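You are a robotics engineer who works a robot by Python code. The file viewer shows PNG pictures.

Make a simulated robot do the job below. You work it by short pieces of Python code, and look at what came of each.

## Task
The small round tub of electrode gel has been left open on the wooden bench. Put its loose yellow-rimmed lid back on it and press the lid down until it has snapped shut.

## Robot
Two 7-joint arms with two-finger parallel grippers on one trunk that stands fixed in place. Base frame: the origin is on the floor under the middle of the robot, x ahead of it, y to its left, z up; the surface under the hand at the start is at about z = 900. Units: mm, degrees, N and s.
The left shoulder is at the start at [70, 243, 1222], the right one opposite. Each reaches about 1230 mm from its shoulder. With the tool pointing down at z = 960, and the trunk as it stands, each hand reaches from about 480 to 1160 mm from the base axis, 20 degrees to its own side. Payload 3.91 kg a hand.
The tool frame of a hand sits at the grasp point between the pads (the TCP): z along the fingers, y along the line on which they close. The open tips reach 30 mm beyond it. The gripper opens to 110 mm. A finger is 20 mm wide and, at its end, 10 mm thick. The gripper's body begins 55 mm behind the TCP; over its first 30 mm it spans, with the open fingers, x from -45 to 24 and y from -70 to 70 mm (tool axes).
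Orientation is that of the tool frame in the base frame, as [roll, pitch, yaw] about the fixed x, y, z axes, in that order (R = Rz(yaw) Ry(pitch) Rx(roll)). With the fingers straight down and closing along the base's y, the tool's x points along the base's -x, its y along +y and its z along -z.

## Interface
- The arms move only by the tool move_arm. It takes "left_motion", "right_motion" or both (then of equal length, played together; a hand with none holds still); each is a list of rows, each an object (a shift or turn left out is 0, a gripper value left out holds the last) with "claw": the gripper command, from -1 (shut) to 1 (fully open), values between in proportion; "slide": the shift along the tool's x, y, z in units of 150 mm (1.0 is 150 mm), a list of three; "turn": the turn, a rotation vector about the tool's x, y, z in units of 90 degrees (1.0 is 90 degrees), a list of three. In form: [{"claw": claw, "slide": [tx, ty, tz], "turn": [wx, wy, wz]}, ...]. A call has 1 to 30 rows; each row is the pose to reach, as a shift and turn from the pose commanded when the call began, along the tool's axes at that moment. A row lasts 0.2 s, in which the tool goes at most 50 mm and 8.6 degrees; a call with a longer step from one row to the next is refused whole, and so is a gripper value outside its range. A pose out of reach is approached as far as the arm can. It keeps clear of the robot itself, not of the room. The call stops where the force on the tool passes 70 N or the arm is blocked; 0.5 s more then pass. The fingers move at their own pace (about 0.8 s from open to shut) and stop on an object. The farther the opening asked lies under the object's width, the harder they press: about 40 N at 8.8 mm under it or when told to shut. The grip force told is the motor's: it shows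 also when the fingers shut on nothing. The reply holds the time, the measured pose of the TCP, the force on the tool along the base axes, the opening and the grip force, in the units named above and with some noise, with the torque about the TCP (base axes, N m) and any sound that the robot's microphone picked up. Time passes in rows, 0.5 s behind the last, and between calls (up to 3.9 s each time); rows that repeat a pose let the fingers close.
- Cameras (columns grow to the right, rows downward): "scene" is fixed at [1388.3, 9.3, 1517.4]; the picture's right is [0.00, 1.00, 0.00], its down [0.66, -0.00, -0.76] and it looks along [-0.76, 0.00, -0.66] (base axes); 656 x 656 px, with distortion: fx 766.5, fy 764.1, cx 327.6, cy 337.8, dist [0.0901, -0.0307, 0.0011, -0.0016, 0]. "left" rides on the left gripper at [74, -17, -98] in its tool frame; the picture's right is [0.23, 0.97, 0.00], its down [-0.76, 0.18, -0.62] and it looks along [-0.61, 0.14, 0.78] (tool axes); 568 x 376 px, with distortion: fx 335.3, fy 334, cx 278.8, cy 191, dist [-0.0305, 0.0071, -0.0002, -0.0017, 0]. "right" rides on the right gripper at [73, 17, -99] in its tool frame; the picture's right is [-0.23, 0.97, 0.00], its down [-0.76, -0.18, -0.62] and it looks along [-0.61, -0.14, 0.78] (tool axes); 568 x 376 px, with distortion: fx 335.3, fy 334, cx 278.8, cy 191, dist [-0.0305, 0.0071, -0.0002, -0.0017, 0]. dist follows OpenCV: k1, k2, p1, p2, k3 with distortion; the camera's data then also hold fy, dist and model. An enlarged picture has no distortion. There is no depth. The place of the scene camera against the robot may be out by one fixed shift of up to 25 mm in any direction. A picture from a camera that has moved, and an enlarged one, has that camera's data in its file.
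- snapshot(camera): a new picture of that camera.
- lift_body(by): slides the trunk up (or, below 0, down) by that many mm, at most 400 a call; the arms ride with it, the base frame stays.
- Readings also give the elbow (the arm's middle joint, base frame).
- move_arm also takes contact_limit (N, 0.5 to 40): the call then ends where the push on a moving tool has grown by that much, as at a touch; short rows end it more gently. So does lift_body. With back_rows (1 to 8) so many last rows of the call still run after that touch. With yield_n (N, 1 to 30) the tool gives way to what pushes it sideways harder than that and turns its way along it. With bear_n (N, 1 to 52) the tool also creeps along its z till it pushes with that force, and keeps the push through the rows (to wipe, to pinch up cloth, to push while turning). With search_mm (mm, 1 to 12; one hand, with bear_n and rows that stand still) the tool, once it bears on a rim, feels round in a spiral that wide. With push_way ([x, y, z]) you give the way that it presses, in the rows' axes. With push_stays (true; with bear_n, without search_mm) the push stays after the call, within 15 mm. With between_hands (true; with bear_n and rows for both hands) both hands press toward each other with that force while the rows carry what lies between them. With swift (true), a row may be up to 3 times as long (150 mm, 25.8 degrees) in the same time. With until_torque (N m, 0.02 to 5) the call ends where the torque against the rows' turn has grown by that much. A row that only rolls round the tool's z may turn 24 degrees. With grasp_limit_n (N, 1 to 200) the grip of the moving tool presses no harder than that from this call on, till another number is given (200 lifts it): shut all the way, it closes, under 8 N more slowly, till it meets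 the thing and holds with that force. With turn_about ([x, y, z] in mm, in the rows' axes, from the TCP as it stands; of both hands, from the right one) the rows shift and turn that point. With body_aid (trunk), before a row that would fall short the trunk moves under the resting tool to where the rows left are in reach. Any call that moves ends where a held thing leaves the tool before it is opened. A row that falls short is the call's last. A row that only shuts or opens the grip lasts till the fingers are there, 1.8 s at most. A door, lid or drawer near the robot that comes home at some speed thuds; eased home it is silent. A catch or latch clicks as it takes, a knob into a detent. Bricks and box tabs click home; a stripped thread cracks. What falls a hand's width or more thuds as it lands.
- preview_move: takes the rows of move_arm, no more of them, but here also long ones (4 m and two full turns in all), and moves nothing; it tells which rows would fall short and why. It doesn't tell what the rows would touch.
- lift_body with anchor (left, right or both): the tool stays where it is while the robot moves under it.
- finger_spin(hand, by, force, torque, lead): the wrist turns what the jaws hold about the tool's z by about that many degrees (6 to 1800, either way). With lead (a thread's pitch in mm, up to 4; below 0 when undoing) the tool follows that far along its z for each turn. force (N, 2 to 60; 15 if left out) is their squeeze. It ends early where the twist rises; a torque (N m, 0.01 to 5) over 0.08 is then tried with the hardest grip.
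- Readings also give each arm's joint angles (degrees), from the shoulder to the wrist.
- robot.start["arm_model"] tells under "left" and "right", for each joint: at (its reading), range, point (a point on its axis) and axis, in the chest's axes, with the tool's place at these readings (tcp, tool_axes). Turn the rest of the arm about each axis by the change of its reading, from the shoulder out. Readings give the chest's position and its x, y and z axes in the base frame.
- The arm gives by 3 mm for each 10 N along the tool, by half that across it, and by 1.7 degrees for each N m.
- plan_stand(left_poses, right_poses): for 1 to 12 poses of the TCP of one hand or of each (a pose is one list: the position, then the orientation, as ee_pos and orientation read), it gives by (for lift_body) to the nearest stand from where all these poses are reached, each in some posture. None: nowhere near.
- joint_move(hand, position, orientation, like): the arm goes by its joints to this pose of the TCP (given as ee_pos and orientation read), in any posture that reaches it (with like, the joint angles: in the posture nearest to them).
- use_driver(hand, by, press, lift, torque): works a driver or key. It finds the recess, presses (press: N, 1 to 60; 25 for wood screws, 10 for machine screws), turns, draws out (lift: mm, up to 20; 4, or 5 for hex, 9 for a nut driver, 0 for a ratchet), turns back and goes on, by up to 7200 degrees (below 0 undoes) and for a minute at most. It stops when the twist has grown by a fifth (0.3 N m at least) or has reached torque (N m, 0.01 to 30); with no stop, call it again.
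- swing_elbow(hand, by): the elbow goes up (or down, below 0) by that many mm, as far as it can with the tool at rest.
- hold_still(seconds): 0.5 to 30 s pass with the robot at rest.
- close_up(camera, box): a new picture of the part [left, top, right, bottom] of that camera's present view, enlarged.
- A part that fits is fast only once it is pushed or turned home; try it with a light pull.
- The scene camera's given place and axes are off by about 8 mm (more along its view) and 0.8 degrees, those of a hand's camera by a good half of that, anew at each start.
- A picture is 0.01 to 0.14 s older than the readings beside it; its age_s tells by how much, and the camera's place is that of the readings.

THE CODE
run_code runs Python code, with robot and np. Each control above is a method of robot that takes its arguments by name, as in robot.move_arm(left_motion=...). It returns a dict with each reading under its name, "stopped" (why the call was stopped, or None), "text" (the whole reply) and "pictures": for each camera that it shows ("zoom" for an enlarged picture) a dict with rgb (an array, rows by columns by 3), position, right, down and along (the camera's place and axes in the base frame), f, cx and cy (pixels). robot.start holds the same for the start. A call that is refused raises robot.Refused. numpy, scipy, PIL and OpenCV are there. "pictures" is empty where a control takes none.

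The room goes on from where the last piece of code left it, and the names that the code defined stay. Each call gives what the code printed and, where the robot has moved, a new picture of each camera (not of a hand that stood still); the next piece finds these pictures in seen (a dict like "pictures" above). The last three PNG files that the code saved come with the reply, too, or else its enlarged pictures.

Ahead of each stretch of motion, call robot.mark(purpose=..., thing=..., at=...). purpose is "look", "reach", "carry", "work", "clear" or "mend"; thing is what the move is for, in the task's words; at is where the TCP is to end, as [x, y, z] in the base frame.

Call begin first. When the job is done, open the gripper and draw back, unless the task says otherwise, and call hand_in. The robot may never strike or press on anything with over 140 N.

Request:
begin()

```text
The code runs in /workdir/runs/start0.
t: 0.0
left_ee_pos: [570.0, 291.8, 1192.8]
left_orientation: [-180.0, -0.1, -179.9]
left_force: [0.2, 0.1, -0.4]
left_wrist_torque: [0.04, -0.01, 0.0]
left_finger_gap: 110.1
left_grip_force: 0.1
left_joint angles: [80.7, 62.0, -57.4, 128.6, -78.2, 111.5, -112.4]
left_elbow: [349.1, 701.8, 1194.9]
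right_ee_pos: [596.9, -236.3, 1156.1]
right_orientation: [-180.0, -0.1, -180.0]
right_force: [-0.1, -0.4, 0.0]
right_wrist_torque: [-0.02, 0.02, -0.01]
right_finger_gap: 110.0
right_grip_force: 0.1
right_joint angles: [83.3, 56.5, -65.7, 127.1, -81.9, 107.0, -109.0]
right_elbow: [397.4, -676.7, 1200.8]
trunk travel left (down, up): [-667.0, 273.0]
chest position: [10.6, 1.4, 1222.0]
chest axes: [[1.0, 0.0, -0.0081], [0.0, 1.0, -0.0003], [0.0081, 0.0003, 1.0]]
at 0 s; pictures: scene, right, left
```

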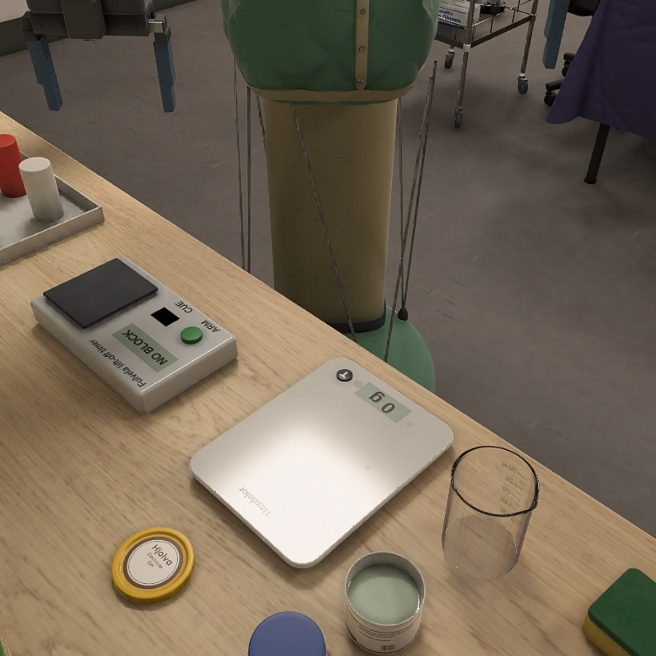

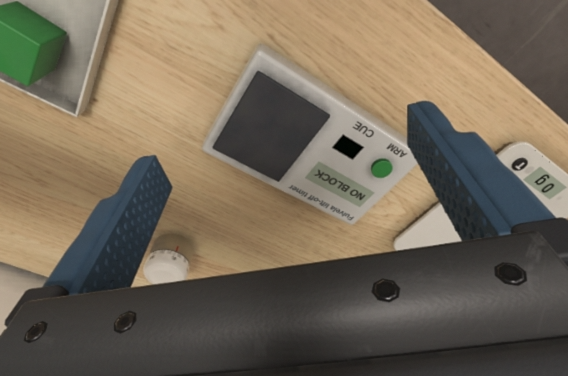

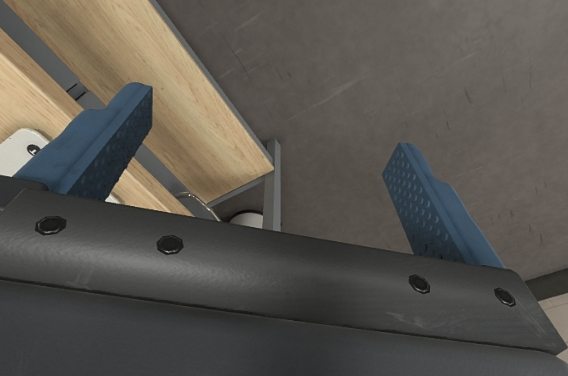

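```python
import numpy as np, cv2
from PIL import Image
s=robot.start
print(s.keys())
for k,p in s['pictures'].items():
    print(k,{a:(b if a!='rgb' else b.shape) for a,b in p.items()})
print(s['arm_model'])
r1=robot.close_up(camera='scene',box=[95,505,215,625]); z1=r1['pictures']['zoom']
r2=robot.close_up(camera='scene',box=[325,536,445,656]); z2=r2['pictures']['zoom']
print(r1['text']);print(r2['text'])
for z in (z1,z2): print({a:(b if a!='rgb' else b.shape) for a,b in z.items()})
Image.fromarray(z1['rgb']).save('lid.png');Image.fromarray(z2['rgb']).save('tub.png')
```

```text
dict_keys(['stopped', 'text', 't', 'left_ee_pos', 'left_orientation', 'left_force', 'left_wrist_torque', 'left_finger_gap', 'left_grip_force', 'left_joint angles', 'left_elbow', 'right_ee_pos', 'right_orientation', 'right_force', 'right_wrist_torque', 'right_finger_gap', 'right_grip_force', 'right_joint angles', 'right_elbow', 'trunk travel left (down, up)', 'chest position', 'chest axes', 'pictures', 'arm_model'])
scene {'position': array([1388.3,    9.3, 1517.4]), 'right': array([0.0046, 1.    , 0.    ]), 'down': array([ 0.6554, -0.003 , -0.7553]), 'along': array([-0.7553,  0.0034, -0.6554]), 'f': 766.5, 'cx': 327.6, 'cy': 337.8, 'fy': 764.1, 'dist': array([ 0.0901, -0.0307,  0.0011, -0.0016,  0.    ]), 'model': 'radial', 'age_s': 0.071, 'rgb': (656, 656, 3)}
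right {'position': array([ 521.7, -220.3, 1254. ]), 'right': array([ 0.2261,  0.9741, -0.002 ]), 'down': array([ 0.7627, -0.1758,  0.6224]), 'along': array([ 0.606 , -0.1422, -0.7827]), 'f': 335.3, 'cx': 278.8, 'cy': 191.0, 'fy': 334.0, 'dist': array([-0.0305,  0.0071, -0.0002, -0.0017,  0.    ]), 'model': 'radial', 'age_s': 0.044, 'rgb': (376, 568, 3)}
left {'position': array([ 495.9,  275.8, 1291.8]), 'right': array([-2.273e-01,  9.738e-01,  8.000e-04]), 'down': array([0.7621, 0.1774, 0.6226]), 'along': array([ 0.6062,  0.1421, -0.7825]), 'f': 335.3, 'cx': 278.8, 'cy': 191.0, 'fy': 334.0, 'dist': array([-0.0305,  0.0071, -0.0002, -0.0017,  0.    ]), 'model': 'radial', 'age_s': 0.042, 'rgb': (376, 568, 3)}
{'left': {'at': [80.68, 62.0, -57.42, 128.57, -78.18, 111.48, -112.42], 'range': [[-66.0, 170.0], [-23.0, 147.0], [-147.0, 147.0], [2.0, 144.0], [-164.0, 164.0], [-115.0, 115.0], [-172.0, 172.0]], 'point': [[60.1, 155.4, 1.3], [60.1, 242.1, 1.3], [135.4, 385.3, -10.4], [341.3, 704.9, -22.1], [429.7, 584.0, 44.7], [548.6, 292.1, 170.7], [549.4, 292.1, 115.7]], 'axis': [[0.0, -1.0, -0.0003], [0.1539, -0.0003, 0.9881], [-0.4639, -0.883, 0.072], [0.34, -0.2525, -0.9059], [-0.3503, 0.86, -0.3711], [0.9239, 0.3824, 0.014], [-0.015, -0.0005, 0.9999]], 'slides': [False, False, False, False, False, False, False], 'tcp': [551.5, 292.2, -19.2], 'tool_axes': [[-0.9999, -0.0011, -0.015], [-0.0011, 1.0, 0.0005], [0.015, 0.0005, -0.9999]]}, 'right': {'at': [83.32, 56.51, -65.75, 127.08, -81.9, 106.96, -109.05], 'range': [[-66.0, 170.0], [-23.0, 147.0], [-147.0, 147.0], [2.0, 144.0], [-164.0, 164.0], [-115.0, 115.0], [-172.0, 172.0]], 'point': [[60.1, -156.3, 1.2], [60.1, -242.9, 1.1], [149.1, -378.2, -8.6], [386.5, -675.2, -19.2], [469.8, -544.2, 33.6], [574.3, -237.3, 134.2], [575.1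, -237.3, 79.2]], 'axis': [[0.0, -1.0, -0.0003], [-0.1084, 0.0003, -0.9941], [0.5486, -0.8339, -0.0601], [-0.2417, -0.227, 0.9434], [0.3077, 0.9041, 0.2964], [-0.9451, 0.3263, -0.0143], [0.0151, 0.0, -0.9999]], 'slides': [False, False, False, False, False, False, False], 'tcp': [577.1, -237.3, -55.7], 'tool_axes': [[-0.9999, 0.0, -0.0151], [0.0, 1.0, 0.0], [0.0151, 0.0, -0.9999]]}}
5.53 times; it has an f, cx and cy of its own
5.51 times; it has an f, cx and cy of its own
{'position': array([1388.3,    9.3, 1517.4]), 'right': array([0.0046, 1.    , 0.    ]), 'down': array([ 0.6554, -0.003 , -0.7553]), 'along': array([-0.7553,  0.0034, -0.6554]), 'f': 4239.4, 'cx': 1268.7, 'cy': -914.4, 'age_s': 0.071, 'rgb': (656, 656, 3)}
{'position': array([1388.3,    9.3, 1517.4]), 'right': array([0.0046, 1.    , 0.    ]), 'down': array([ 0.6554, -0.003 , -0.7553]), 'along': array([-0.7553,  0.0034, -0.6554]), 'f': 4224.8, 'cx': 13.5, 'cy': -1081.7, 'age_s': 0.071, 'rgb': (656, 656, 3)}
at 0 s; pictures: lid.png, tub.png
```

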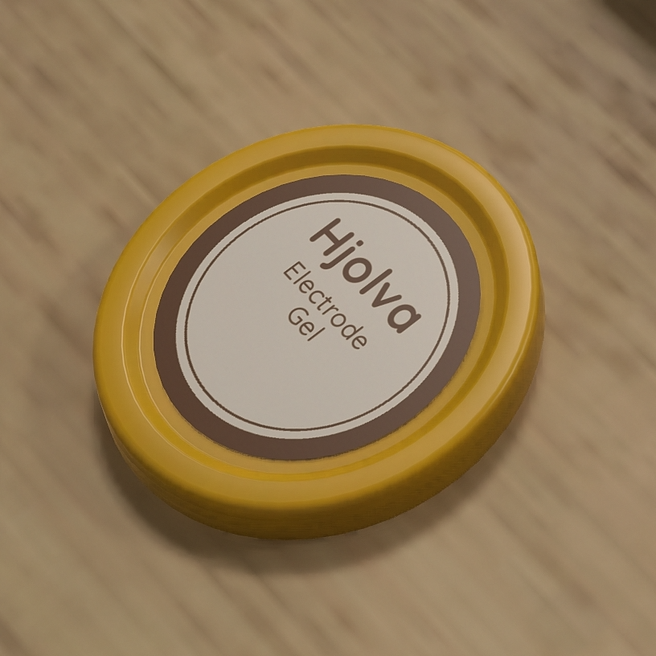

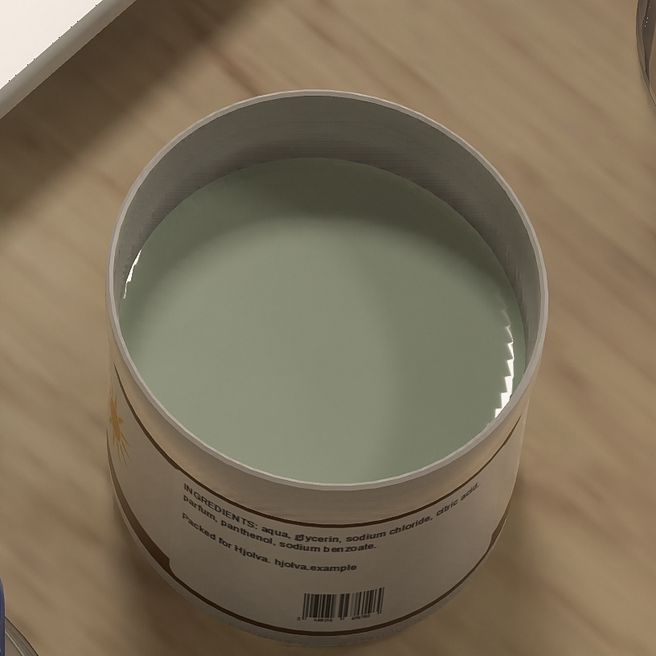

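```python
def ray(p,u,v):
    if 'dist' in p:
        K=np.array([[p['f'],0,p['cx']],[0,p.get('fy',p['f']),p['cy']],[0,0,1.]])
        x,y=cv2.undistortPoints(np.array([[[u,v]]],float),K,np.array(p['dist'],float))[0,0]
    else:
        x=(u-p['cx'])/p['f'];y=(v-p['cy'])/p.get('fy',p['f'])
    d=x*np.array(p['right'])+y*np.array(p['down'])+np.array(p['along'])
    return np.array(p['position'],float),d/np.linalg.norm(d)
def onz(p,u,v,z):
    o,d=ray(p,u,v);return o+d*(z-o[2])/d[2]
def proj(p,P):
    P=np.atleast_2d(np.array(P,float))-np.array(p['position'])
    c=np.stack([P@p['right'],P@p['down'],P@p['along']],1)
    K=np.array([[p['f'],0,p['cx']],[0,p.get('fy',p['f']),p['cy']],[0,0,1.]])
    uv,_=cv2.projectPoints(c,np.zeros(3),np.zeros(3),K,np.array(p.get('dist',np.zeros(5)),float))
    return uv[:,0]
def tri(obs):
    A=np.zeros((3,3));b=np.zeros(3);rs=[]
    for p,u,v in obs:
        o,d=ray(p,u,v);M=np.eye(3)-np.outer(d,d);A+=M;b+=M@o;rs.append((o,M))
    X=np.linalg.solve(A,b)
    return X,[float(np.linalg.norm(M@(X-o))) for o,M in rs]
def circ(P):
    P=np.array(P)[:,:2];A=np.c_[2*P,np.ones(len(P))];b=(P**2).sum(1)
    c=np.linalg.lstsq(A,b,rcond=None)[0];r=np.sqrt(c[2]+c[0]**2+c[1]**2)
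    return c[:2],r,np.std(np.linalg.norm(P-c[:2],axis=1))
np.set_printoptions(precision=2,suppress=True)
S0=s['pictures']['scene'];R0=s['pictures']['right'];L0=s['pictures']['left']
print('button',tri([(S0,191,334),(R0,381,168)]))
print('T',tri([(S0,344.5,375),(R0,519,164)]),tri([(S0,344.5,375),(L0,34,151)]),tri([(R0,519,164),(L0,34,151)]))
print('cue',tri([(S0,165,316),(R0,347,147)]))
tubrim=[(310,90),(200,124),(130,192),(107,280),(130,380),(200,455),(330,491),(440,466),(520,392),(548,300),(520,205),(440,122)]
for z in (940,950,960,970): print(z,circ([onz(z2,u,v,z) for u,v in tubrim]))
lidtop=[(350,124),(250,148),(160,215),(110,285),(93,360),(450,149),(520,220)]
for z in (900,910,920): print(z,circ([onz(z1,u,v,z) for u,v in lidtop]))
lab=[(340,175),(250,197),(180,263),(154,345),(185,420),(290,460),(400,422),(465,345),(481,285),(440,207)]
for z in (900,910,920): print(z,circ([onz(z1,u,v,z) for u,v in lab]))
a=robot.close_up(camera='scene',box=[200,400,560,656])
b=robot.close_up(camera='scene',box=[0,0,200,200])
c=robot.close_up(camera='scene',box=[0,400,256,656])
```

```text
button (array([ 741.07, -150.03,  959.64]), [10.625446648538693, 10.625446648538592])
T (array([790.93,  17.63, 936.39]), [14.40829671761875, 14.408296717618816]) (array([779.02,  29.2 , 935.41]), [1.586052586411912, 1.5860525864117547]) (array([800.06,  12.36, 917.42]), [5.398141994908922, 5.398141994908838])
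cue (array([ 707.21, -183.45,  958.95]), [9.964125661277196, 9.964125661277215])
940 (array([1039.62,   58.26]), np.float64(33.67034753620778), np.float64(0.41483505656260433))
950 (array([1045.66,   57.42]), np.float64(33.08721023909973), np.float64(0.40765052146454317))
960 (array([1051.7 ,   56.57]), np.float64(32.50407294194776), np.float64(0.4004659863664438))
970 (array([1057.74,   55.72]), np.float64(31.920935644818787), np.float64(0.3932814512683163))
900 (array([ 987.52, -147.38]), np.float64(36.1884748935112), np.float64(0.519159125467094))
910 (array([ 994.01, -144.84]), np.float64(35.60233179513202), np.float64(0.5107503284882805))
920 (array([1000.5, -142.3]), np.float64(35.016188696731604), np.float64(0.5023415315094664))
900 (array([ 987.95, -147.53]), np.float64(26.859149420195983), np.float64(0.32577586315485496))
910 (array([ 994.44, -144.99]), np.float64(26.424112986426216), np.float64(0.32049928616823703))
920 (array([1000.92, -142.45]), np.float64(25.989076552692396), np.float64(0.3152227091815831))
at 0 s; pictures: 004_zoom.png, 005_zoom.png, 006_zoom.png
```

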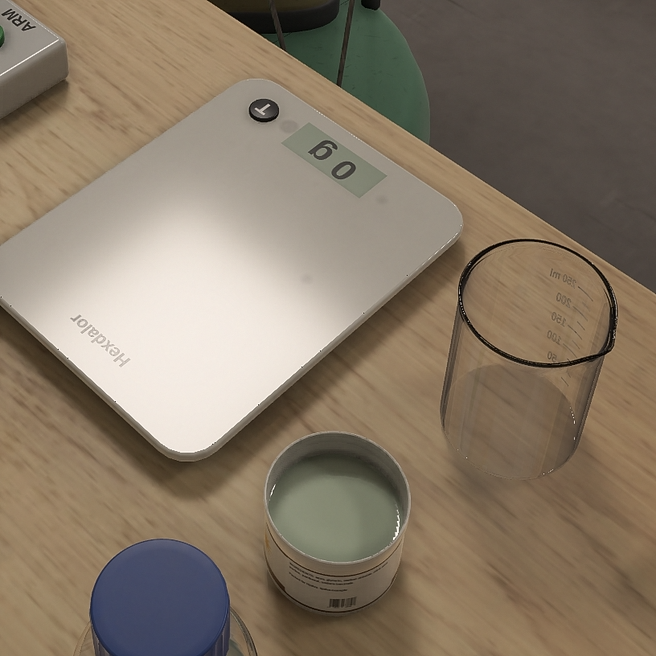

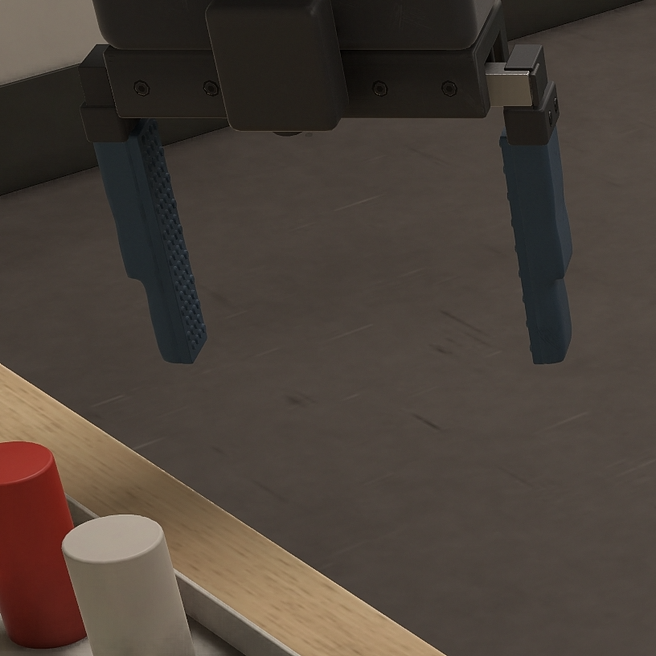

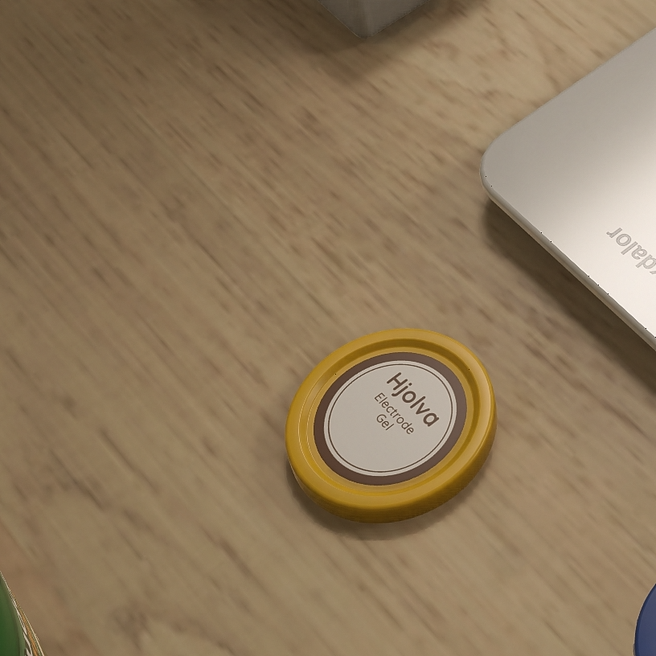

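```python
zb=b['pictures']['zoom']; za=a['pictures']['zoom']
for sy in (-1,1):
    for dx in (-10,10):
        for dy in (55,65):
            print(sy,dx,dy,proj(zb,[596.9+dx,-236.3+sy*dy,1126.1]))
zl=robot.close_up(camera='scene',box=[500,0,620,120])['pictures']['zoom']
for dx in (-10,10):
    for dy in (55,65):
        print(dx,dy,proj(zl,[570+dx,291.8-dy,1162.8]))
zr=robot.close_up(camera='right',box=[190,30,568,280])['pictures']['zoom']
zs=robot.close_up(camera='scene',box=[20,220,260,460])['pictures']['zoom']
print(zr['rgb'].shape)
```

```text
-1 -10 55 [[169.52 430.47]]
-1 -10 65 [[139.87 430.53]]
-1 10 55 [[153.7  457.87]]
-1 10 65 [[123.52 457.94]]
1 -10 55 [[495.47 429.79]]
1 -10 65 [[525.09 429.73]]
1 10 55 [[485.48 457.17]]
1 10 65 [[515.63 457.1 ]]
-10 55 [[166.48 483.26]]
-10 65 [[117.02 483.35]]
10 55 [[186.77 524.87]]
10 65 [[136.43 524.97]]
(377, 568, 3)
at 0 s; pictures: 007_zoom.png, 008_zoom.png, 009_zoom.png
```

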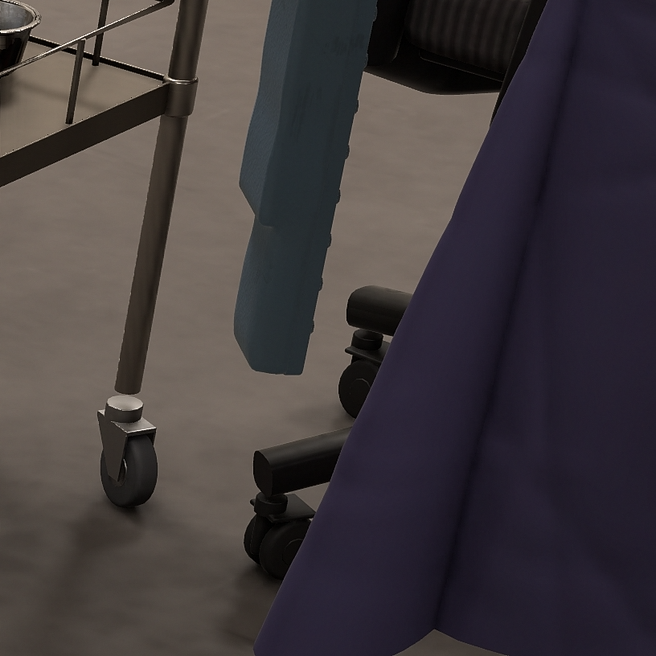

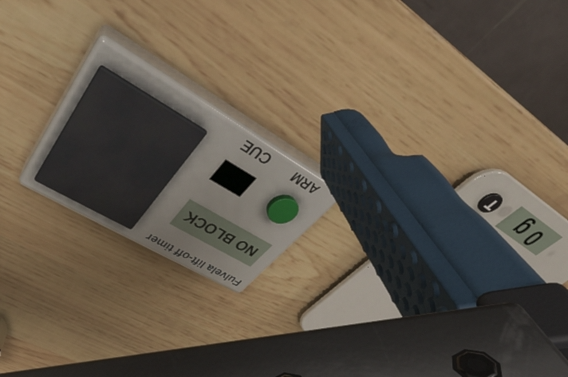

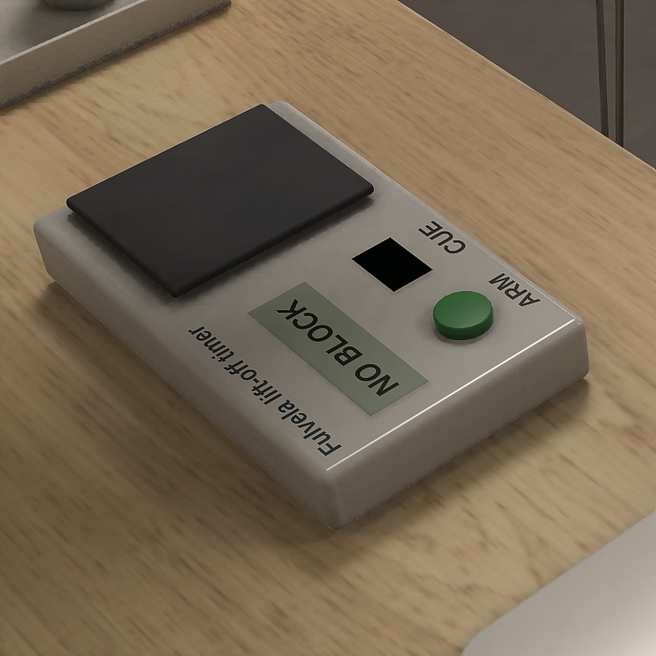

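```python
from scipy.optimize import least_squares
from scipy.spatial.transform import Rotation as Rot
def adj(p,x):
    q=dict(p);Rm=Rot.from_rotvec(np.radians(x[3:6])).as_matrix()
    q['position']=np.array(p['position'])+x[:3]
    for k in('right','down','along'): q[k]=Rm@np.array(p[k])
    return q
tips=[(zb,[606.9,-291.3,1126.1],(192,363)),(zb,[606.9,-181.3,1126.1],(534,363)),(zl,[580,236.8,1162.8],(302,375))]
cor=[[(zs,463,310),(zr,283.5,209)],[(zs,391,237),(zr,226,159)],[(zs,432,269),(zr,254,177)],[(zs,393,291),(zr,239,197)],[(zs,352,259),(zr,210,179)],
     [(zs,304,281),(zr,189,199)],[(zs,429,381),(zr,272,245)],[(zs,374,416),(zr,251,266)],[(zs,247,313),(zr,170,224)],
     [(za,263,108),(zr,490,202)]]
def res(x):
    xs,xr=x[:6],x[6:12];r=[]
    for p,P,uv in tips: r+=list((proj(adj(p,xs),P)[0]-uv)/p['f']*850/1.5)
    for c_ in cor:
        X,e=tri([(adj(c_[0][0],xs),)+c_[0][1:],(adj(c_[1][0],xr),)+c_[1][1:]]);r.append(e[0]/0.5)
    X,e=tri([(adj(za,xs),263,108),(adj(zr,xr),490,202),(L0,34,151)]);r.append(e[2]/4)
    r+=list(xs[:3]/15)+list(xs[3:]/0.6)+list(xr[:3]/3)+list(xr[3:]/0.35)
    return np.array(r)
f=least_squares(res,np.zeros(12)+0.01);xs=f.x[:6];xr=f.x[6:];print(f.x,f.fun)
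for c_ in cor: print(tri([(adj(c_[0][0],xs),)+c_[0][1:],(adj(c_[1][0],xr),)+c_[1][1:]]))
for z in (940,950,960,970): print(z,circ([onz(adj(z2,xs),u,v,z) for u,v in tubrim]))
for z in (900,910,920): print(z,circ([onz(adj(z1,xs),u,v,z) for u,v in lidtop]))
A=adj(za,xs)
print('tub base front',onz(adj(z2,xs),315,648,900))
print('beaker base',circ([onz(A,u,v,900) for u,v in [(441,420),(470,468),(520,479),(570,455),(582,420)]]))
for z in (980,995,1010): print('beaker top',z,circ([onz(A,u,v,z) for u,v in [(457,290),(525,238),(600,275),(550,367),(480,340)]]))
for z in (960,980,1000,1020,1040): print('jar top',z,circ([onz(A,u,v,z) for u,v in [(90,605),(110,560),(165,539),(215,560),(229,595),(160,655)]]))
```

```text
[  2.62 -16.35 -20.92   0.18  -0.58   0.23  -1.01   1.09  -0.86  -0.02
   0.15   0.12] [ 0.56 -0.01 -0.5   0.2  -0.01 -0.08  0.68  0.02  1.25  0.12  0.6   0.08
  0.26  0.62  0.65  0.3   0.96  0.17 -1.09 -1.39  0.31 -0.97  0.38 -0.34
  0.36 -0.29 -0.06  0.44  0.34]
(array([ 755.74, -154.12,  940.08]), [0.34218590633723217, 0.34218590633720164])
(array([ 704.67, -192.04,  936.16]), [0.010443608811736881, 0.010443608811736192])
(array([ 724.76, -172.6 ,  935.35]), [0.6251196301874963, 0.6251196301874204])
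(array([ 739.67, -185.77,  936.18]), [0.06242220534010588, 0.06242220534011084])
(array([ 719.  , -205.77,  936.01]), [0.2977916892943234, 0.29779168929441907])
(array([ 733.14, -223.47,  935.91]), [0.04093175781726561, 0.04093175781724317])
(array([ 793.28, -163.39,  935.95]), [0.12863579728256044, 0.1286357972826417])
(array([ 812.77, -181.89,  935.75]), [0.3091707491302299, 0.30917074913021053])
(array([ 753.39, -242.31,  936.08]), [0.3255259392890898, 0.3255259392891669])
(array([799.94,  12.86, 921.16]), [0.14772709112464846, 0.14772709112457313])
940 (array([1062.26,   40.31]), np.float64(32.174331492677624), np.float64(0.3889177451305704))
950 (array([1068.16,   39.46]), np.float64(31.59615174261963), np.float64(0.3819288084769846))
960 (array([1074.07,   38.61]), np.float64(31.017971992583995), np.float64(0.3749398718233601))
970 (array([1079.98,   37.76]), np.float64(30.439792242531112), np.float64(0.3679509351697346))
900 (array([1013.43, -156.85]), np.float64(34.753520313311775), np.float64(0.4843653580775871))
910 (array([1019.76, -154.34]), np.float64(34.170873163111274), np.float64(0.4762449117747881))
920 (array([1026.09, -151.83]), np.float64(33.58822601289805), np.float64(0.46812446547188924))
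tub base front [1097.29   38.91  900.  ]
beaker base (array([995.85, 130.99]), np.float64(34.646760179750075), np.float64(1.0813283436431853))
beaker top 980 (array([986.41, 133.8 ]), np.float64(36.33718097298687), np.float64(0.5500945831212597))
beaker top 995 (array([998.15, 129.71]), np.float64(35.28184166980402), np.float64(0.5341182080013495))
beaker top 1010 (array([1009.9 ,  125.62]), np.float64(34.22650236666659), np.float64(0.5181418328813904))
jar top 960 (array([1118.08,  -34.24]), np.float64(26.004673402987606), np.float64(1.4757536816162093))
jar top 980 (array([1128.25,  -33.22]), np.float64(25.03521121041162), np.float64(1.4207371321791207))
jar top 1000 (array([1138.42,  -32.21]), np.float64(24.065749017831937), np.float64(1.3657205827419765))
jar top 1020 (array([1148.6,  -31.2]), np.float64(23.0962868252648), np.float64(1.3107040333048907))
jar top 1040 (array([1158.77,  -30.18]), np.float64(22.12682463269589), np.float64(1.2556874838676435))
at 0 s; pictures: none, as the robot has not moved
```

```python
def Rof(o): return Rot.from_euler('xyz',o,degrees=True).as_matrix()
def Rtool(yaw=0,tilt=0):
    # tilt>0: fingers lean forward (away from the robot)
    return Rot.from_euler('z',yaw,degrees=True).as_matrix()@Rot.from_euler('y',-tilt,degrees=True).as_matrix()@np.diag([-1.,1,-1])
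def eul(R): return list(Rot.from_matrix(R).as_euler('xyz',degrees=True))
print(Rtool(0,15)[:,2])
for hand in ('left','right'):
  for tilt in (0,10,20):
    R=Rtool(0,tilt)
    poses=[list(np.array(P)-30*R[:,2])+eul(R) for P in ([1020,-154,902],[1020,-154,1010],[1068,39,1010],[1068,39,938])]
    poses=[[float(v) for v in p] for p in poses]
    try:
        r=robot.plan_stand(**{hand+'_poses':poses});print(hand,tilt,r['text'])
    except robot.Refused as e: print(hand,tilt,'ref',e)
def row(P0,R0_,P,R,claw=None):
    d={'slide':[float(v) for v in R0_.T@(np.array(P)-P0)/150],'turn':[float(v) for v in Rot.from_matrix(R0_.T@R).as_rotvec(degrees=True)/90]}
    if claw is not None:d['claw']=float(claw)
    return d
for hand in ('left','right'):
  P0=np.array(s[hand+'_ee_pos']);Rs=Rof(s[hand+'_orientation'])
  for tilt in (0,10,20):
    R=Rtool(0,tilt)
    rows=[row(P0,Rs,np.array(P)-30*R[:,2],R) for P in ([1020,-154,1010],[1020,-154,902],[1020,-154,1010],[1068,39,1010],[1068,39,938])]
    print(hand,tilt,robot.preview_move(**{hand+'_motion':rows})['text'])
```

```text
[ 0.26  0.   -0.97]
left 0 by: None
left 10 by: None
left 20 by: 0.0
right 0 by: None
right 10 by: None
right 20 by: 0.0
left 0 every row is in reach
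left 10 every row is in reach
left 20 every row is in reach
right 0 every row is in reach
right 10 every row is in reach
right 20 every row is in reach
at 0 s; pictures: scene
```

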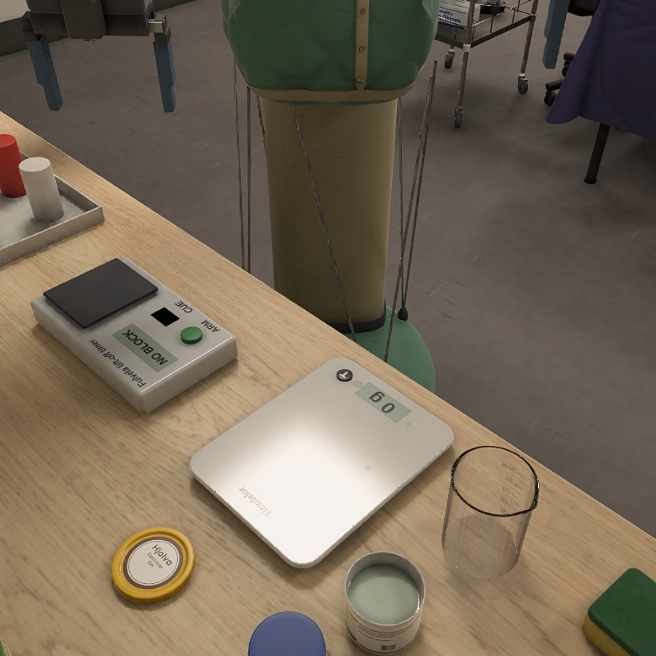

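```python
for hand in ('left','right'):
  P0=np.array(s[hand+'_ee_pos']);Rs=Rof(s[hand+'_orientation'])
  for tilt in (0,10):
    R=Rtool(0,tilt)
    for ex in (10,20,35,50):
      rows=[row(P0,Rs,np.array(P)+[ex,0,0]-30*R[:,2],R) for P in ([1020,-154,1010],[1020,-154,902],[1020,-154,1010],[1068,39,1010],[1068,39,938])]
      print(hand,tilt,ex,robot.preview_move(**{hand+'_motion':rows})['text'])
```

```text
left 0 10 every row is in reach
left 0 20 left hand would fall short: row 1, 2, 3 (row 1: the arm is stretched; short by 7.0 mm and 0.0 degrees; another posture of the arm reaches the last pose; with body_aid the robot looks for a place from which the rows are in reach)
left 0 35 left hand would fall short: row 1, 2, 3, 4, 5 (row 1: the arm is stretched; short by 22.0 mm and 0.0 degrees; no clear posture reaches the last pose from here; it does with the tool turned by [0.0, -30.0, 0.0] degrees about the base axes; with body_aid the robot looks for a place from which the rows are in reach)
left 0 50 left hand would fall short: row 1, 2, 3, 4, 5 (row 1: the arm is stretched; short by 37.0 mm and 0.0 degrees; no clear posture reaches the last pose from here; with body_aid the robot looks for a place from which the rows are in reach)
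left 10 10 every row is in reach
left 10 20 every row is in reach
left 10 35 every row is in reach
left 10 50 every row is in reach
right 0 10 right hand would fall short: row 5 (row 5: the arm is stretched; short by 25.0 mm and 0.0 degrees; no clear posture reaches the last pose from here; it does with the tool turned by [21.0, -21.0, 0.0] degrees about the base axes; with body_aid the robot looks for a place from which the rows are in reach)
right 0 20 right hand would fall short: row 4, 5 (row 4: the arm is stretched; short by 19.0 mm and 0.0 degrees; no clear posture reaches the last pose from here; it does with the tool turned by [0.0, -30.0, 0.0] degrees about the base axes; with body_aid the robot looks for a place from which the rows are in reach)
right 0 35 right hand would fall short: row 4, 5 (row 4: the arm is stretched; short by 49.0 mm and 0.0 degrees; no clear posture reaches the last pose from here; with body_aid the robot looks for a place from which the rows are in reach)
right 0 50 right hand would fall short: row 4, 5 (row 4: the arm is stretched; short by 83.0 mm and 0.0 degrees; no clear posture reaches the last pose from here; with body_aid the robot looks for a place from which the rows are in reach)
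right 10 10 every row is in reach
right 10 20 every row is in reach
right 10 35 every row is in reach
right 10 50 right hand would fall short: row 4, 5 (row 4: the arm is stretched; short by 5.0 mm and 0.0 degrees; no clear posture reaches the last pose from here; it does with the tool turned by [0.0, -30.0, 0.0] degrees about the base axes; with body_aid the robot looks for a place from which the rows are in reach)
at 0 s; pictures: scene
```

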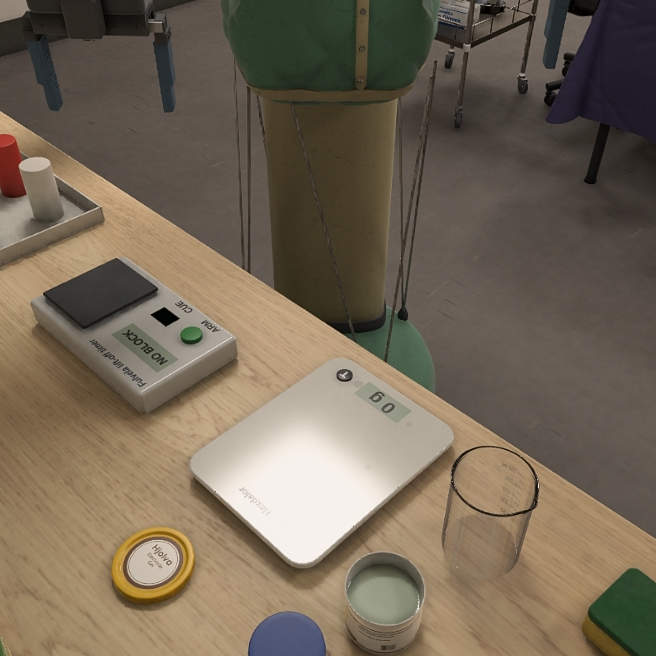

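```python
Ps=np.array(s['right_ee_pos']);Rs=Rof(s['right_orientation'])
camloc={k:Rs.T@np.array(R0[k]) for k in('right','down','along')};camloc['position']=Rs.T@(np.array(R0['position'])-Ps)
print(camloc)
def camat(P,R):
    q=dict(R0)
    for k in('right','down','along'):q[k]=R@camloc[k]
    q['position']=np.array(P)+R@camloc['position'];return q
RG=Rtool(0,10)
for P in ([900,-177,1075],[930,-170,1060],[960,-165,1040],[985,-160,1015],[1008,-154,970]):
    q=camat(P,RG)
    print(P,proj(q,[[1020,-154,910],[1068,39,948],[1135,-33,1000]]).round().tolist())
```

```text
{'right': array([-0.23,  0.97,  0.  ]), 'down': array([-0.76, -0.18, -0.62]), 'along': array([-0.61, -0.14,  0.78]), 'position': array([ 75.37,  16.  , -97.77])}
[900, -177, 1075] [[326.0, 138.0], [545.0, 163.0], [473.0, 260.0]]
[930, -170, 1060] [[316.0, 124.0], [559.0, 152.0], [479.0, 260.0]]
[960, -165, 1040] [[306.0, 110.0], [585.0, 141.0], [491.0, 265.0]]
[985, -160, 1015] [[296.0, 103.0], [620.0, 139.0], [509.0, 281.0]]
[1008, -154, 970] [[283.0, 118.0], [698.0, 165.0], [548.0, 339.0]]
at 0 s; pictures: none, as the robot has not moved
```

```python
CP=Ps.copy();CR=Rtool(0,0)
views=[]
def go(way,R=None,claw=None,claw0=None,n=None,step=32,hold=0,preview=False,**kw):
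    """smooth path through waypoints (base frame)"""
    global CP,CR
    from scipy.interpolate import PchipInterpolator
    R=CR if R is None else R
    W=np.vstack([CP,np.atleast_2d(np.array(way,float))])
    d=np.r_[0,np.cumsum(np.linalg.norm(np.diff(W,axis=0),axis=1)+1e-9)]
    fI=PchipInterpolator(d/d[-1],W)
    rv=Rot.from_matrix(CR.T@R).as_rotvec()
    if n is None: n=max(2,int(np.ceil(max(d[-1]/step,np.degrees(np.linalg.norm(rv))/5))))
    rows=[]
    for i in range(1,n+1):
        t=i/n;u=t*t*(3-2*t)
        c_=None if claw is None else (claw if claw0 is None else claw0+(claw-claw0)*u)
        rows.append(row(CP,CR,fI(u),CR@Rot.from_rotvec(rv*u).as_matrix(),c_))
    rows+=[rows[-1]]*hold
    if preview: return robot.preview_move(right_motion=rows)
    r=robot.move_arm(right_motion=rows,**kw)
    if r['stopped'] is None: CP=W[-1].copy();CR=R.copy()
    else: CP=np.array(r['right_ee_pos']);CR=Rof(r['right_orientation'])
    show(r);return r
def show(r):
    print('\n'.join(l for l in r['text'].split('\n') if not l.startswith('left')));print('stopped:',r['stopped'],'cmd',CP)
robot.mark(purpose='reach',thing='yellow-rimmed lid',at=[1015,-154,932])
r=go([890,-165,1075],RG,claw=0.68,step=30)
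V1=dict(r=r,right=robot.snapshot(camera='right')['pictures']['right'])
```

```text
t: 3.2
right_ee_pos: [888.3, -165.0, 1072.8]
right_orientation: [-179.8, 9.9, 180.0]
right_force: [0.4, -0.3, 1.0]
right_wrist_torque: [0.01, 0.02, 0.01]
right_finger_gap: 92.0
right_grip_force: 0.0
right_joint angles: [84.1, 37.2, -76.4, 91.7, -103.0, 94.0, -127.4]
right_elbow: [517.8, -539.8, 1187.7]
right joints allow a turn about the tool's z of: [310.0, -40.0]
trunk travel left (down, up): [-667.0, 273.0]
chest position: [11.4, 2.1, 1223.1]
chest axes: [[1.0, 0.0001, -0.0096], [-0.0001, 1.0, -0.0013], [0.0096, 0.0013, 1.0]]
stopped: None cmd [ 890. -165. 1075.]
at 3 s; pictures: scene, right
```

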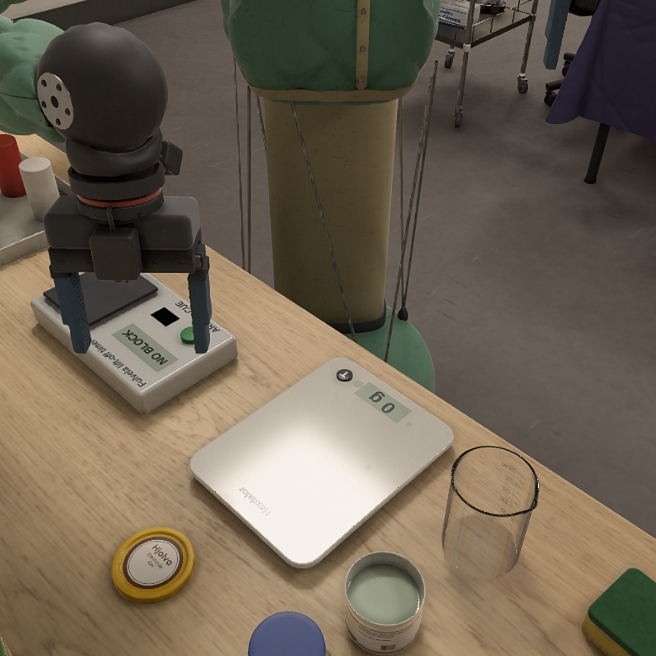

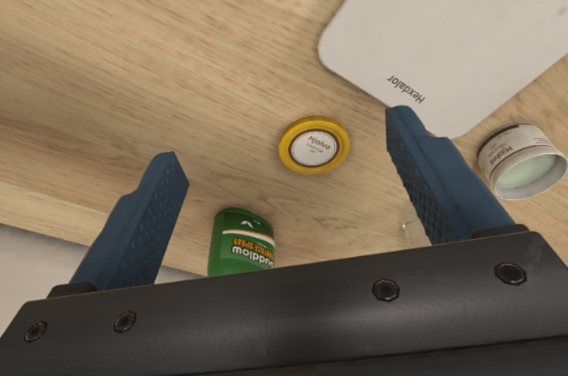

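```python
def zoom(cam,box): return robot.close_up(camera=cam,box=box)['pictures']['zoom']
V1['lid']=zoom('right',[254,105,374,185]);V1['tub']=zoom('right',[433,116,568,206]);V1['sf']=zoom('scene',[50,220,230,400])
print('spray base',[onz(V1['right'],u,v,900) for u,v in [(214,218),(232,207),(255,213),(273,230)]])
print('jar base',onz(V1['right'],404,225,900))
```

```text
spray base [array([1113.85, -297.69,  900.  ]), array([1098.84, -268.57,  900.  ]), array([1117.83, -244.84,  900.  ]), array([1159.93, -231.89,  900.  ])]
jar base [1197.59  -58.23  900.  ]
at 3 s; pictures: 043_zoom.png, 044_zoom.png, 045_zoom.png
```

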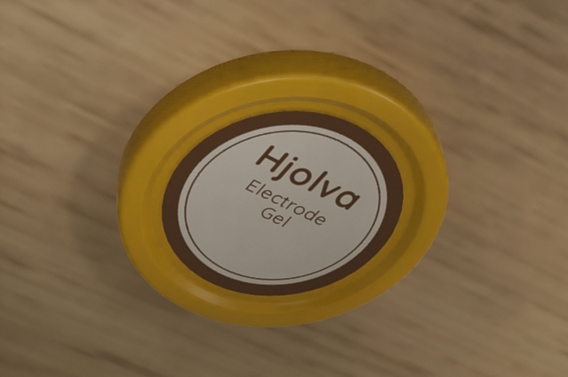

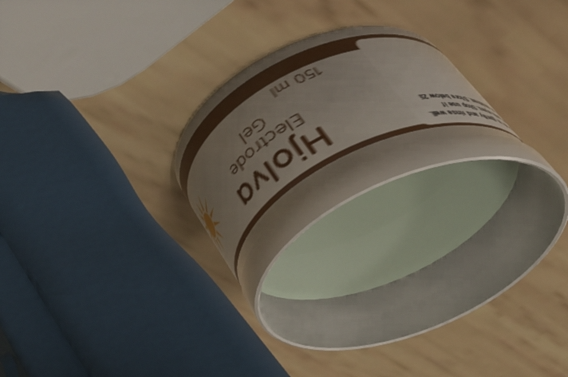

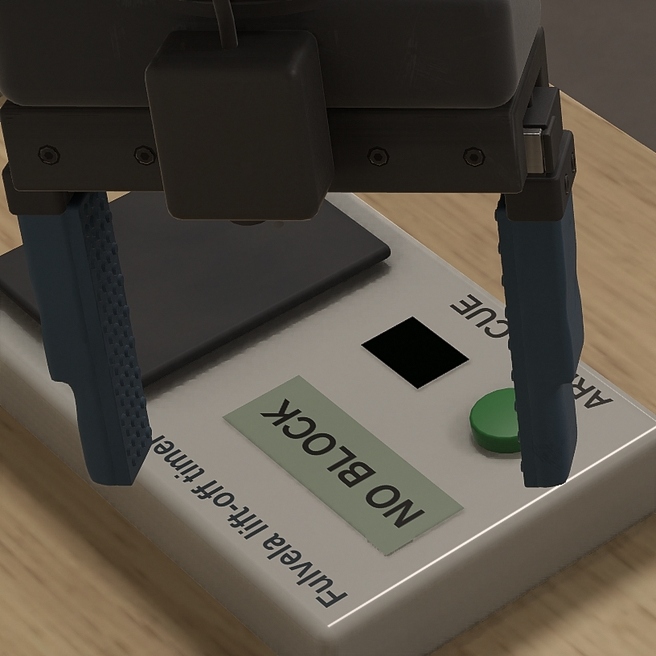

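```python
from scipy.ndimage import map_coordinates, gaussian_filter
def refine(p,pts,sign,w=6,n=60,arc=None,ch=None,sig=1.0):
    """subpixel edge points near the ellipse through pts; sign=-1: gets darker outward"""
    im=p['rgb'].astype(float);g=gaussian_filter(im[...,2] if ch is None else im@np.array(ch,float),sig)
    (cx,cy),(a_,b_),an=cv2.fitEllipse(np.array(pts,np.float32));an=np.radians(an);Rm=np.array([[np.cos(an),-np.sin(an)],[np.sin(an),np.cos(an)]])
    out=[]
    for t in np.linspace(0,2*np.pi,n,endpoint=False):
        q=np.array([cx,cy])+Rm@[a_/2*np.cos(t),b_/2*np.sin(t)];nn=Rm@[np.cos(t)/a_,np.sin(t)/b_];nn/=np.linalg.norm(nn)
        if not(w<q[0]<g.shape[1]-w-1 and w<q[1]<g.shape[0]-w-1):continue
        if arc is not None and not arc(q):continue
        ss=np.arange(-w,w+.01,.1);v=map_coordinates(g,[q[1]+ss*nn[1],q[0]+ss*nn[0]],order=3);dv=np.gradient(v)*sign
        k=np.argmax(dv)
        if 2<k<len(ss)-3: out.append(q+ss[k]*nn)
    return np.array(out)
def draw(p,pts,name,col=(255,0,0),sc=1):
    im=cv2.resize(p['rgb'].copy(),None,fx=sc,fy=sc,interpolation=cv2.INTER_CUBIC)
    for u,v in pts: cv2.circle(im,(int(round((u+.5)*sc-.5)),int(round((v+.5)*sc-.5))),1,col,-1)
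    Image.fromarray(im).save(name)
lw_s=refine(z1,[(340,193),(250,219),(195,275),(176,340),(205,410),(295,439),(385,406),(445,340),(459,285),(425,220)],-1)
lw_1=refine(V1['lid'],[(290,125),(220,146),(178,215),(210,268),(272,285),(350,256),(387,195),(355,141)],-1)
tr_s=refine(z2,tubrim,-1,w=4)
tr_1=refine(V1['tub'],[(254,303),(275,252),(330,205),(400,172),(490,156),(550,170),(560,240),(510,288),(440,327),(340,351),(280,339)],-1,w=4)
draw(z2,tr_s,'a.png');draw(V1['tub'],tr_1,'b.png');draw(V1['lid'],lw_1,'c.png')
def adjh(p,x):
    B=np.array([p['right'],p['down'],p['along']]).T
    return adj(p,np.r_[B@x[:3],B@x[3:6]])
def rays(p,pts):
    pts=np.array(pts,float)
    if 'dist' in p:
        K=np.array([[p['f'],0,p['cx']],[0,p.get('fy',p['f']),p['cy']],[0,0,1.]])
        xy=cv2.undistortPoints(pts[:,None],K,np.array(p['dist'],float))[:,0]
    else: xy=(pts-[p['cx'],p['cy']])/p['f']
    return np.array(p['position']),xy[:,:1]*p['right']+xy[:,1:]*p['down']+p['along']
def onzs(p,pts,z):
    o,d=rays(p,pts);return o+d*((z-o[2])/d[:,2])[:,None]
def cres(p,pts,c): return np.linalg.norm(onzs(p,pts,c[2])[:,:2]-c[:2],axis=1)-c[3]
r=V1['r'];P1=np.array(r['right_ee_pos']);R1=Rof(r['right_orientation'])
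tips2=tips+[(V1['sf'],P1+R1@[-10,-46,30],(132,485)),(V1['sf'],P1+R1@[-10,46,30],(525,486))]
lidobs=[(z1,lw_s,'s'),(V1['lid'],lw_1,'h')];tubobs=[(z2,tr_s,'s'),(V1['tub'],tr_1,'h')]
def res(x):
    xs,xr=x[:6],x[6:12];r=[]
    for p,P,uv in tips2: r+=list((proj(adj(p,xs),P)[0]-uv)/p['f']*750/1.0)
    for c_ in cor:
        X,e=tri([(adj(c_[0][0],xs),)+c_[0][1:],(adjh(c_[1][0],xr),)+c_[1][1:]]);r.append(e[0]/0.7)
    for obs,c in ((lidobs,x[12:16]),(tubobs,x[16:20])):
        for p,pts,k in obs: r+=list(cres(adj(p,xs) if k=='s' else adjh(p,xr),pts,c)/0.8)
    r+=list(xs[:3]/15)+list(xs[3:]/0.6)+list(xr[:3]/3)+list(xr[3:]/0.35)
    return np.array(r)
f=least_squares(res,np.r_[xs,np.zeros(6)+.01,1020,-154,908,22,1068,39,948,31.5],loss='soft_l1');X=f.x;xs=X[:6];xr=X[6:12]
print(X[:6],X[6:12],X[12:16],X[16:20]);print(f.fun[:20])
for obs,c in ((lidobs,X[12:16]),(tubobs,X[16:20])):
    for p,pts,k in obs: print(k,circ(onzs(adj(p,xs) if k=='s' else adjh(p,xr),pts,c[2])))
print(np.sqrt(np.diag(np.linalg.inv(f.jac.T@f.jac))))
```

```text
[  3.55 -17.79 -24.15   0.25  -0.38   0.14] [ 4.26 -1.16  1.46  0.32 -0.31 -0.32] [1019.54 -154.3   909.42   21.89] [1068.53   39.16  950.67   31.49]
[ 0.17 -0.39 -1.06 -0.07 -0.26 -0.24  1.21  0.32  0.07  0.55  0.65  0.21
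  0.73  0.13  0.67  0.23  0.03  0.16  0.79  0.43]
s (array([1019.54, -154.27]), np.float64(21.892447672495035), np.float64(0.05001956383812904))
h (array([1019.55, -154.33]), np.float64(21.87845378320509), np.float64(0.022161181184684294))
s (array([1068.53,   39.16]), np.float64(31.46218210260058), np.float64(0.16690213775438076))
h (array([1068.52,   39.17]), np.float64(31.504264794685238), np.float64(0.15491879858447863))
[1.79 2.14 4.3  0.17 0.29 0.1  2.36 3.14 2.02 0.27 0.27 0.26 2.23 1.24
 3.34 0.18 1.98 1.03 3.12 0.24]
at 3 s; pictures: a.png, b.png, c.png
```

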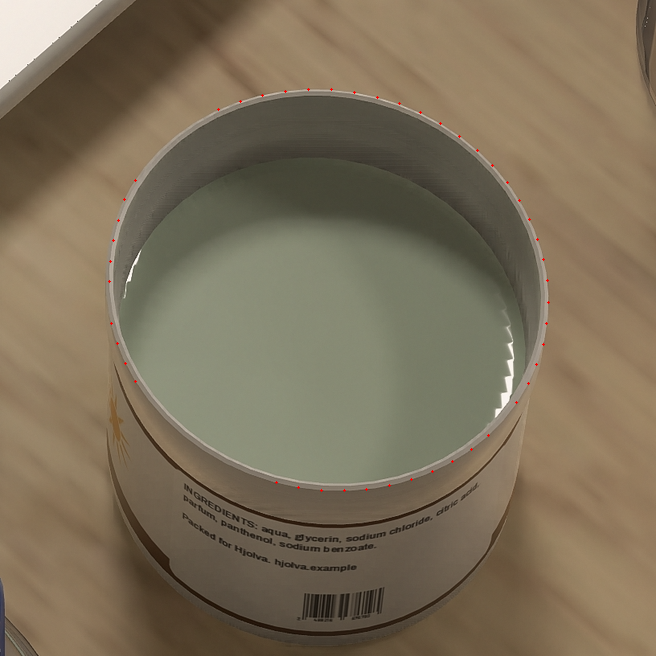

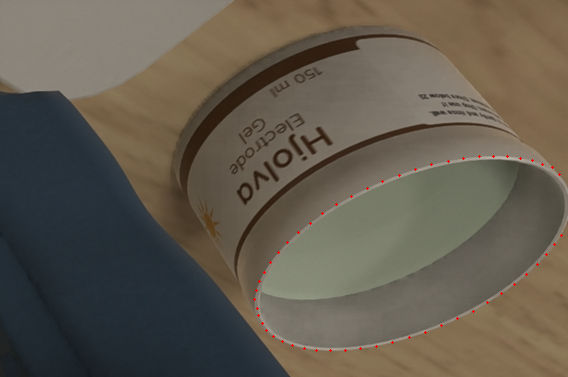

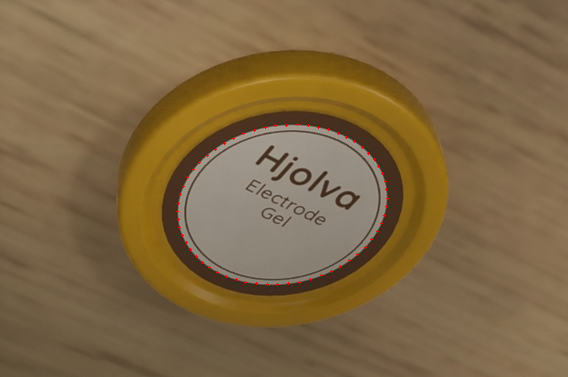

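```python
off=np.array(r['right_ee_pos'])-CP
tip=np.array([1020,-154.3,932])
r=go([[975,-157,1020],tip-30*RG[:,2]-off],RG,n=8)
V2=dict(r=r,right=robot.snapshot(camera='right')['pictures']['right'])
V2['lid']=zoom('right',[150,30,450,230]);V2['s']=zoom('scene',[70,450,240,620])
```

```text
t: 5.4
right_ee_pos: [1015.8, -153.9, 965.6]
right_orientation: [-179.8, 9.9, 180.0]
right_force: [0.0, 0.5, 1.1]
right_wrist_torque: [-0.03, 0.05, 0.01]
right_finger_gap: 92.0
right_grip_force: 0.0
right_joint angles: [80.6, 26.2, -79.6, 67.3, -107.0, 84.5, -139.8]
right_elbow: [567.2, -451.0, 1151.4]
right joints allow a turn about the tool's z of: [330.0, -30.0]
trunk travel left (down, up): [-667.0, 273.0]
chest position: [11.5, 3.3, 1223.3]
chest axes: [[0.9999, 0.0, -0.0102], [0.0, 1.0, -0.0018], [0.0102, 0.0018, 0.9999]]
stopped: None cmd [1016.49 -154.3   963.74]
at 5 s; pictures: scene, right, 048_zoom.png, 049_zoom.png
```

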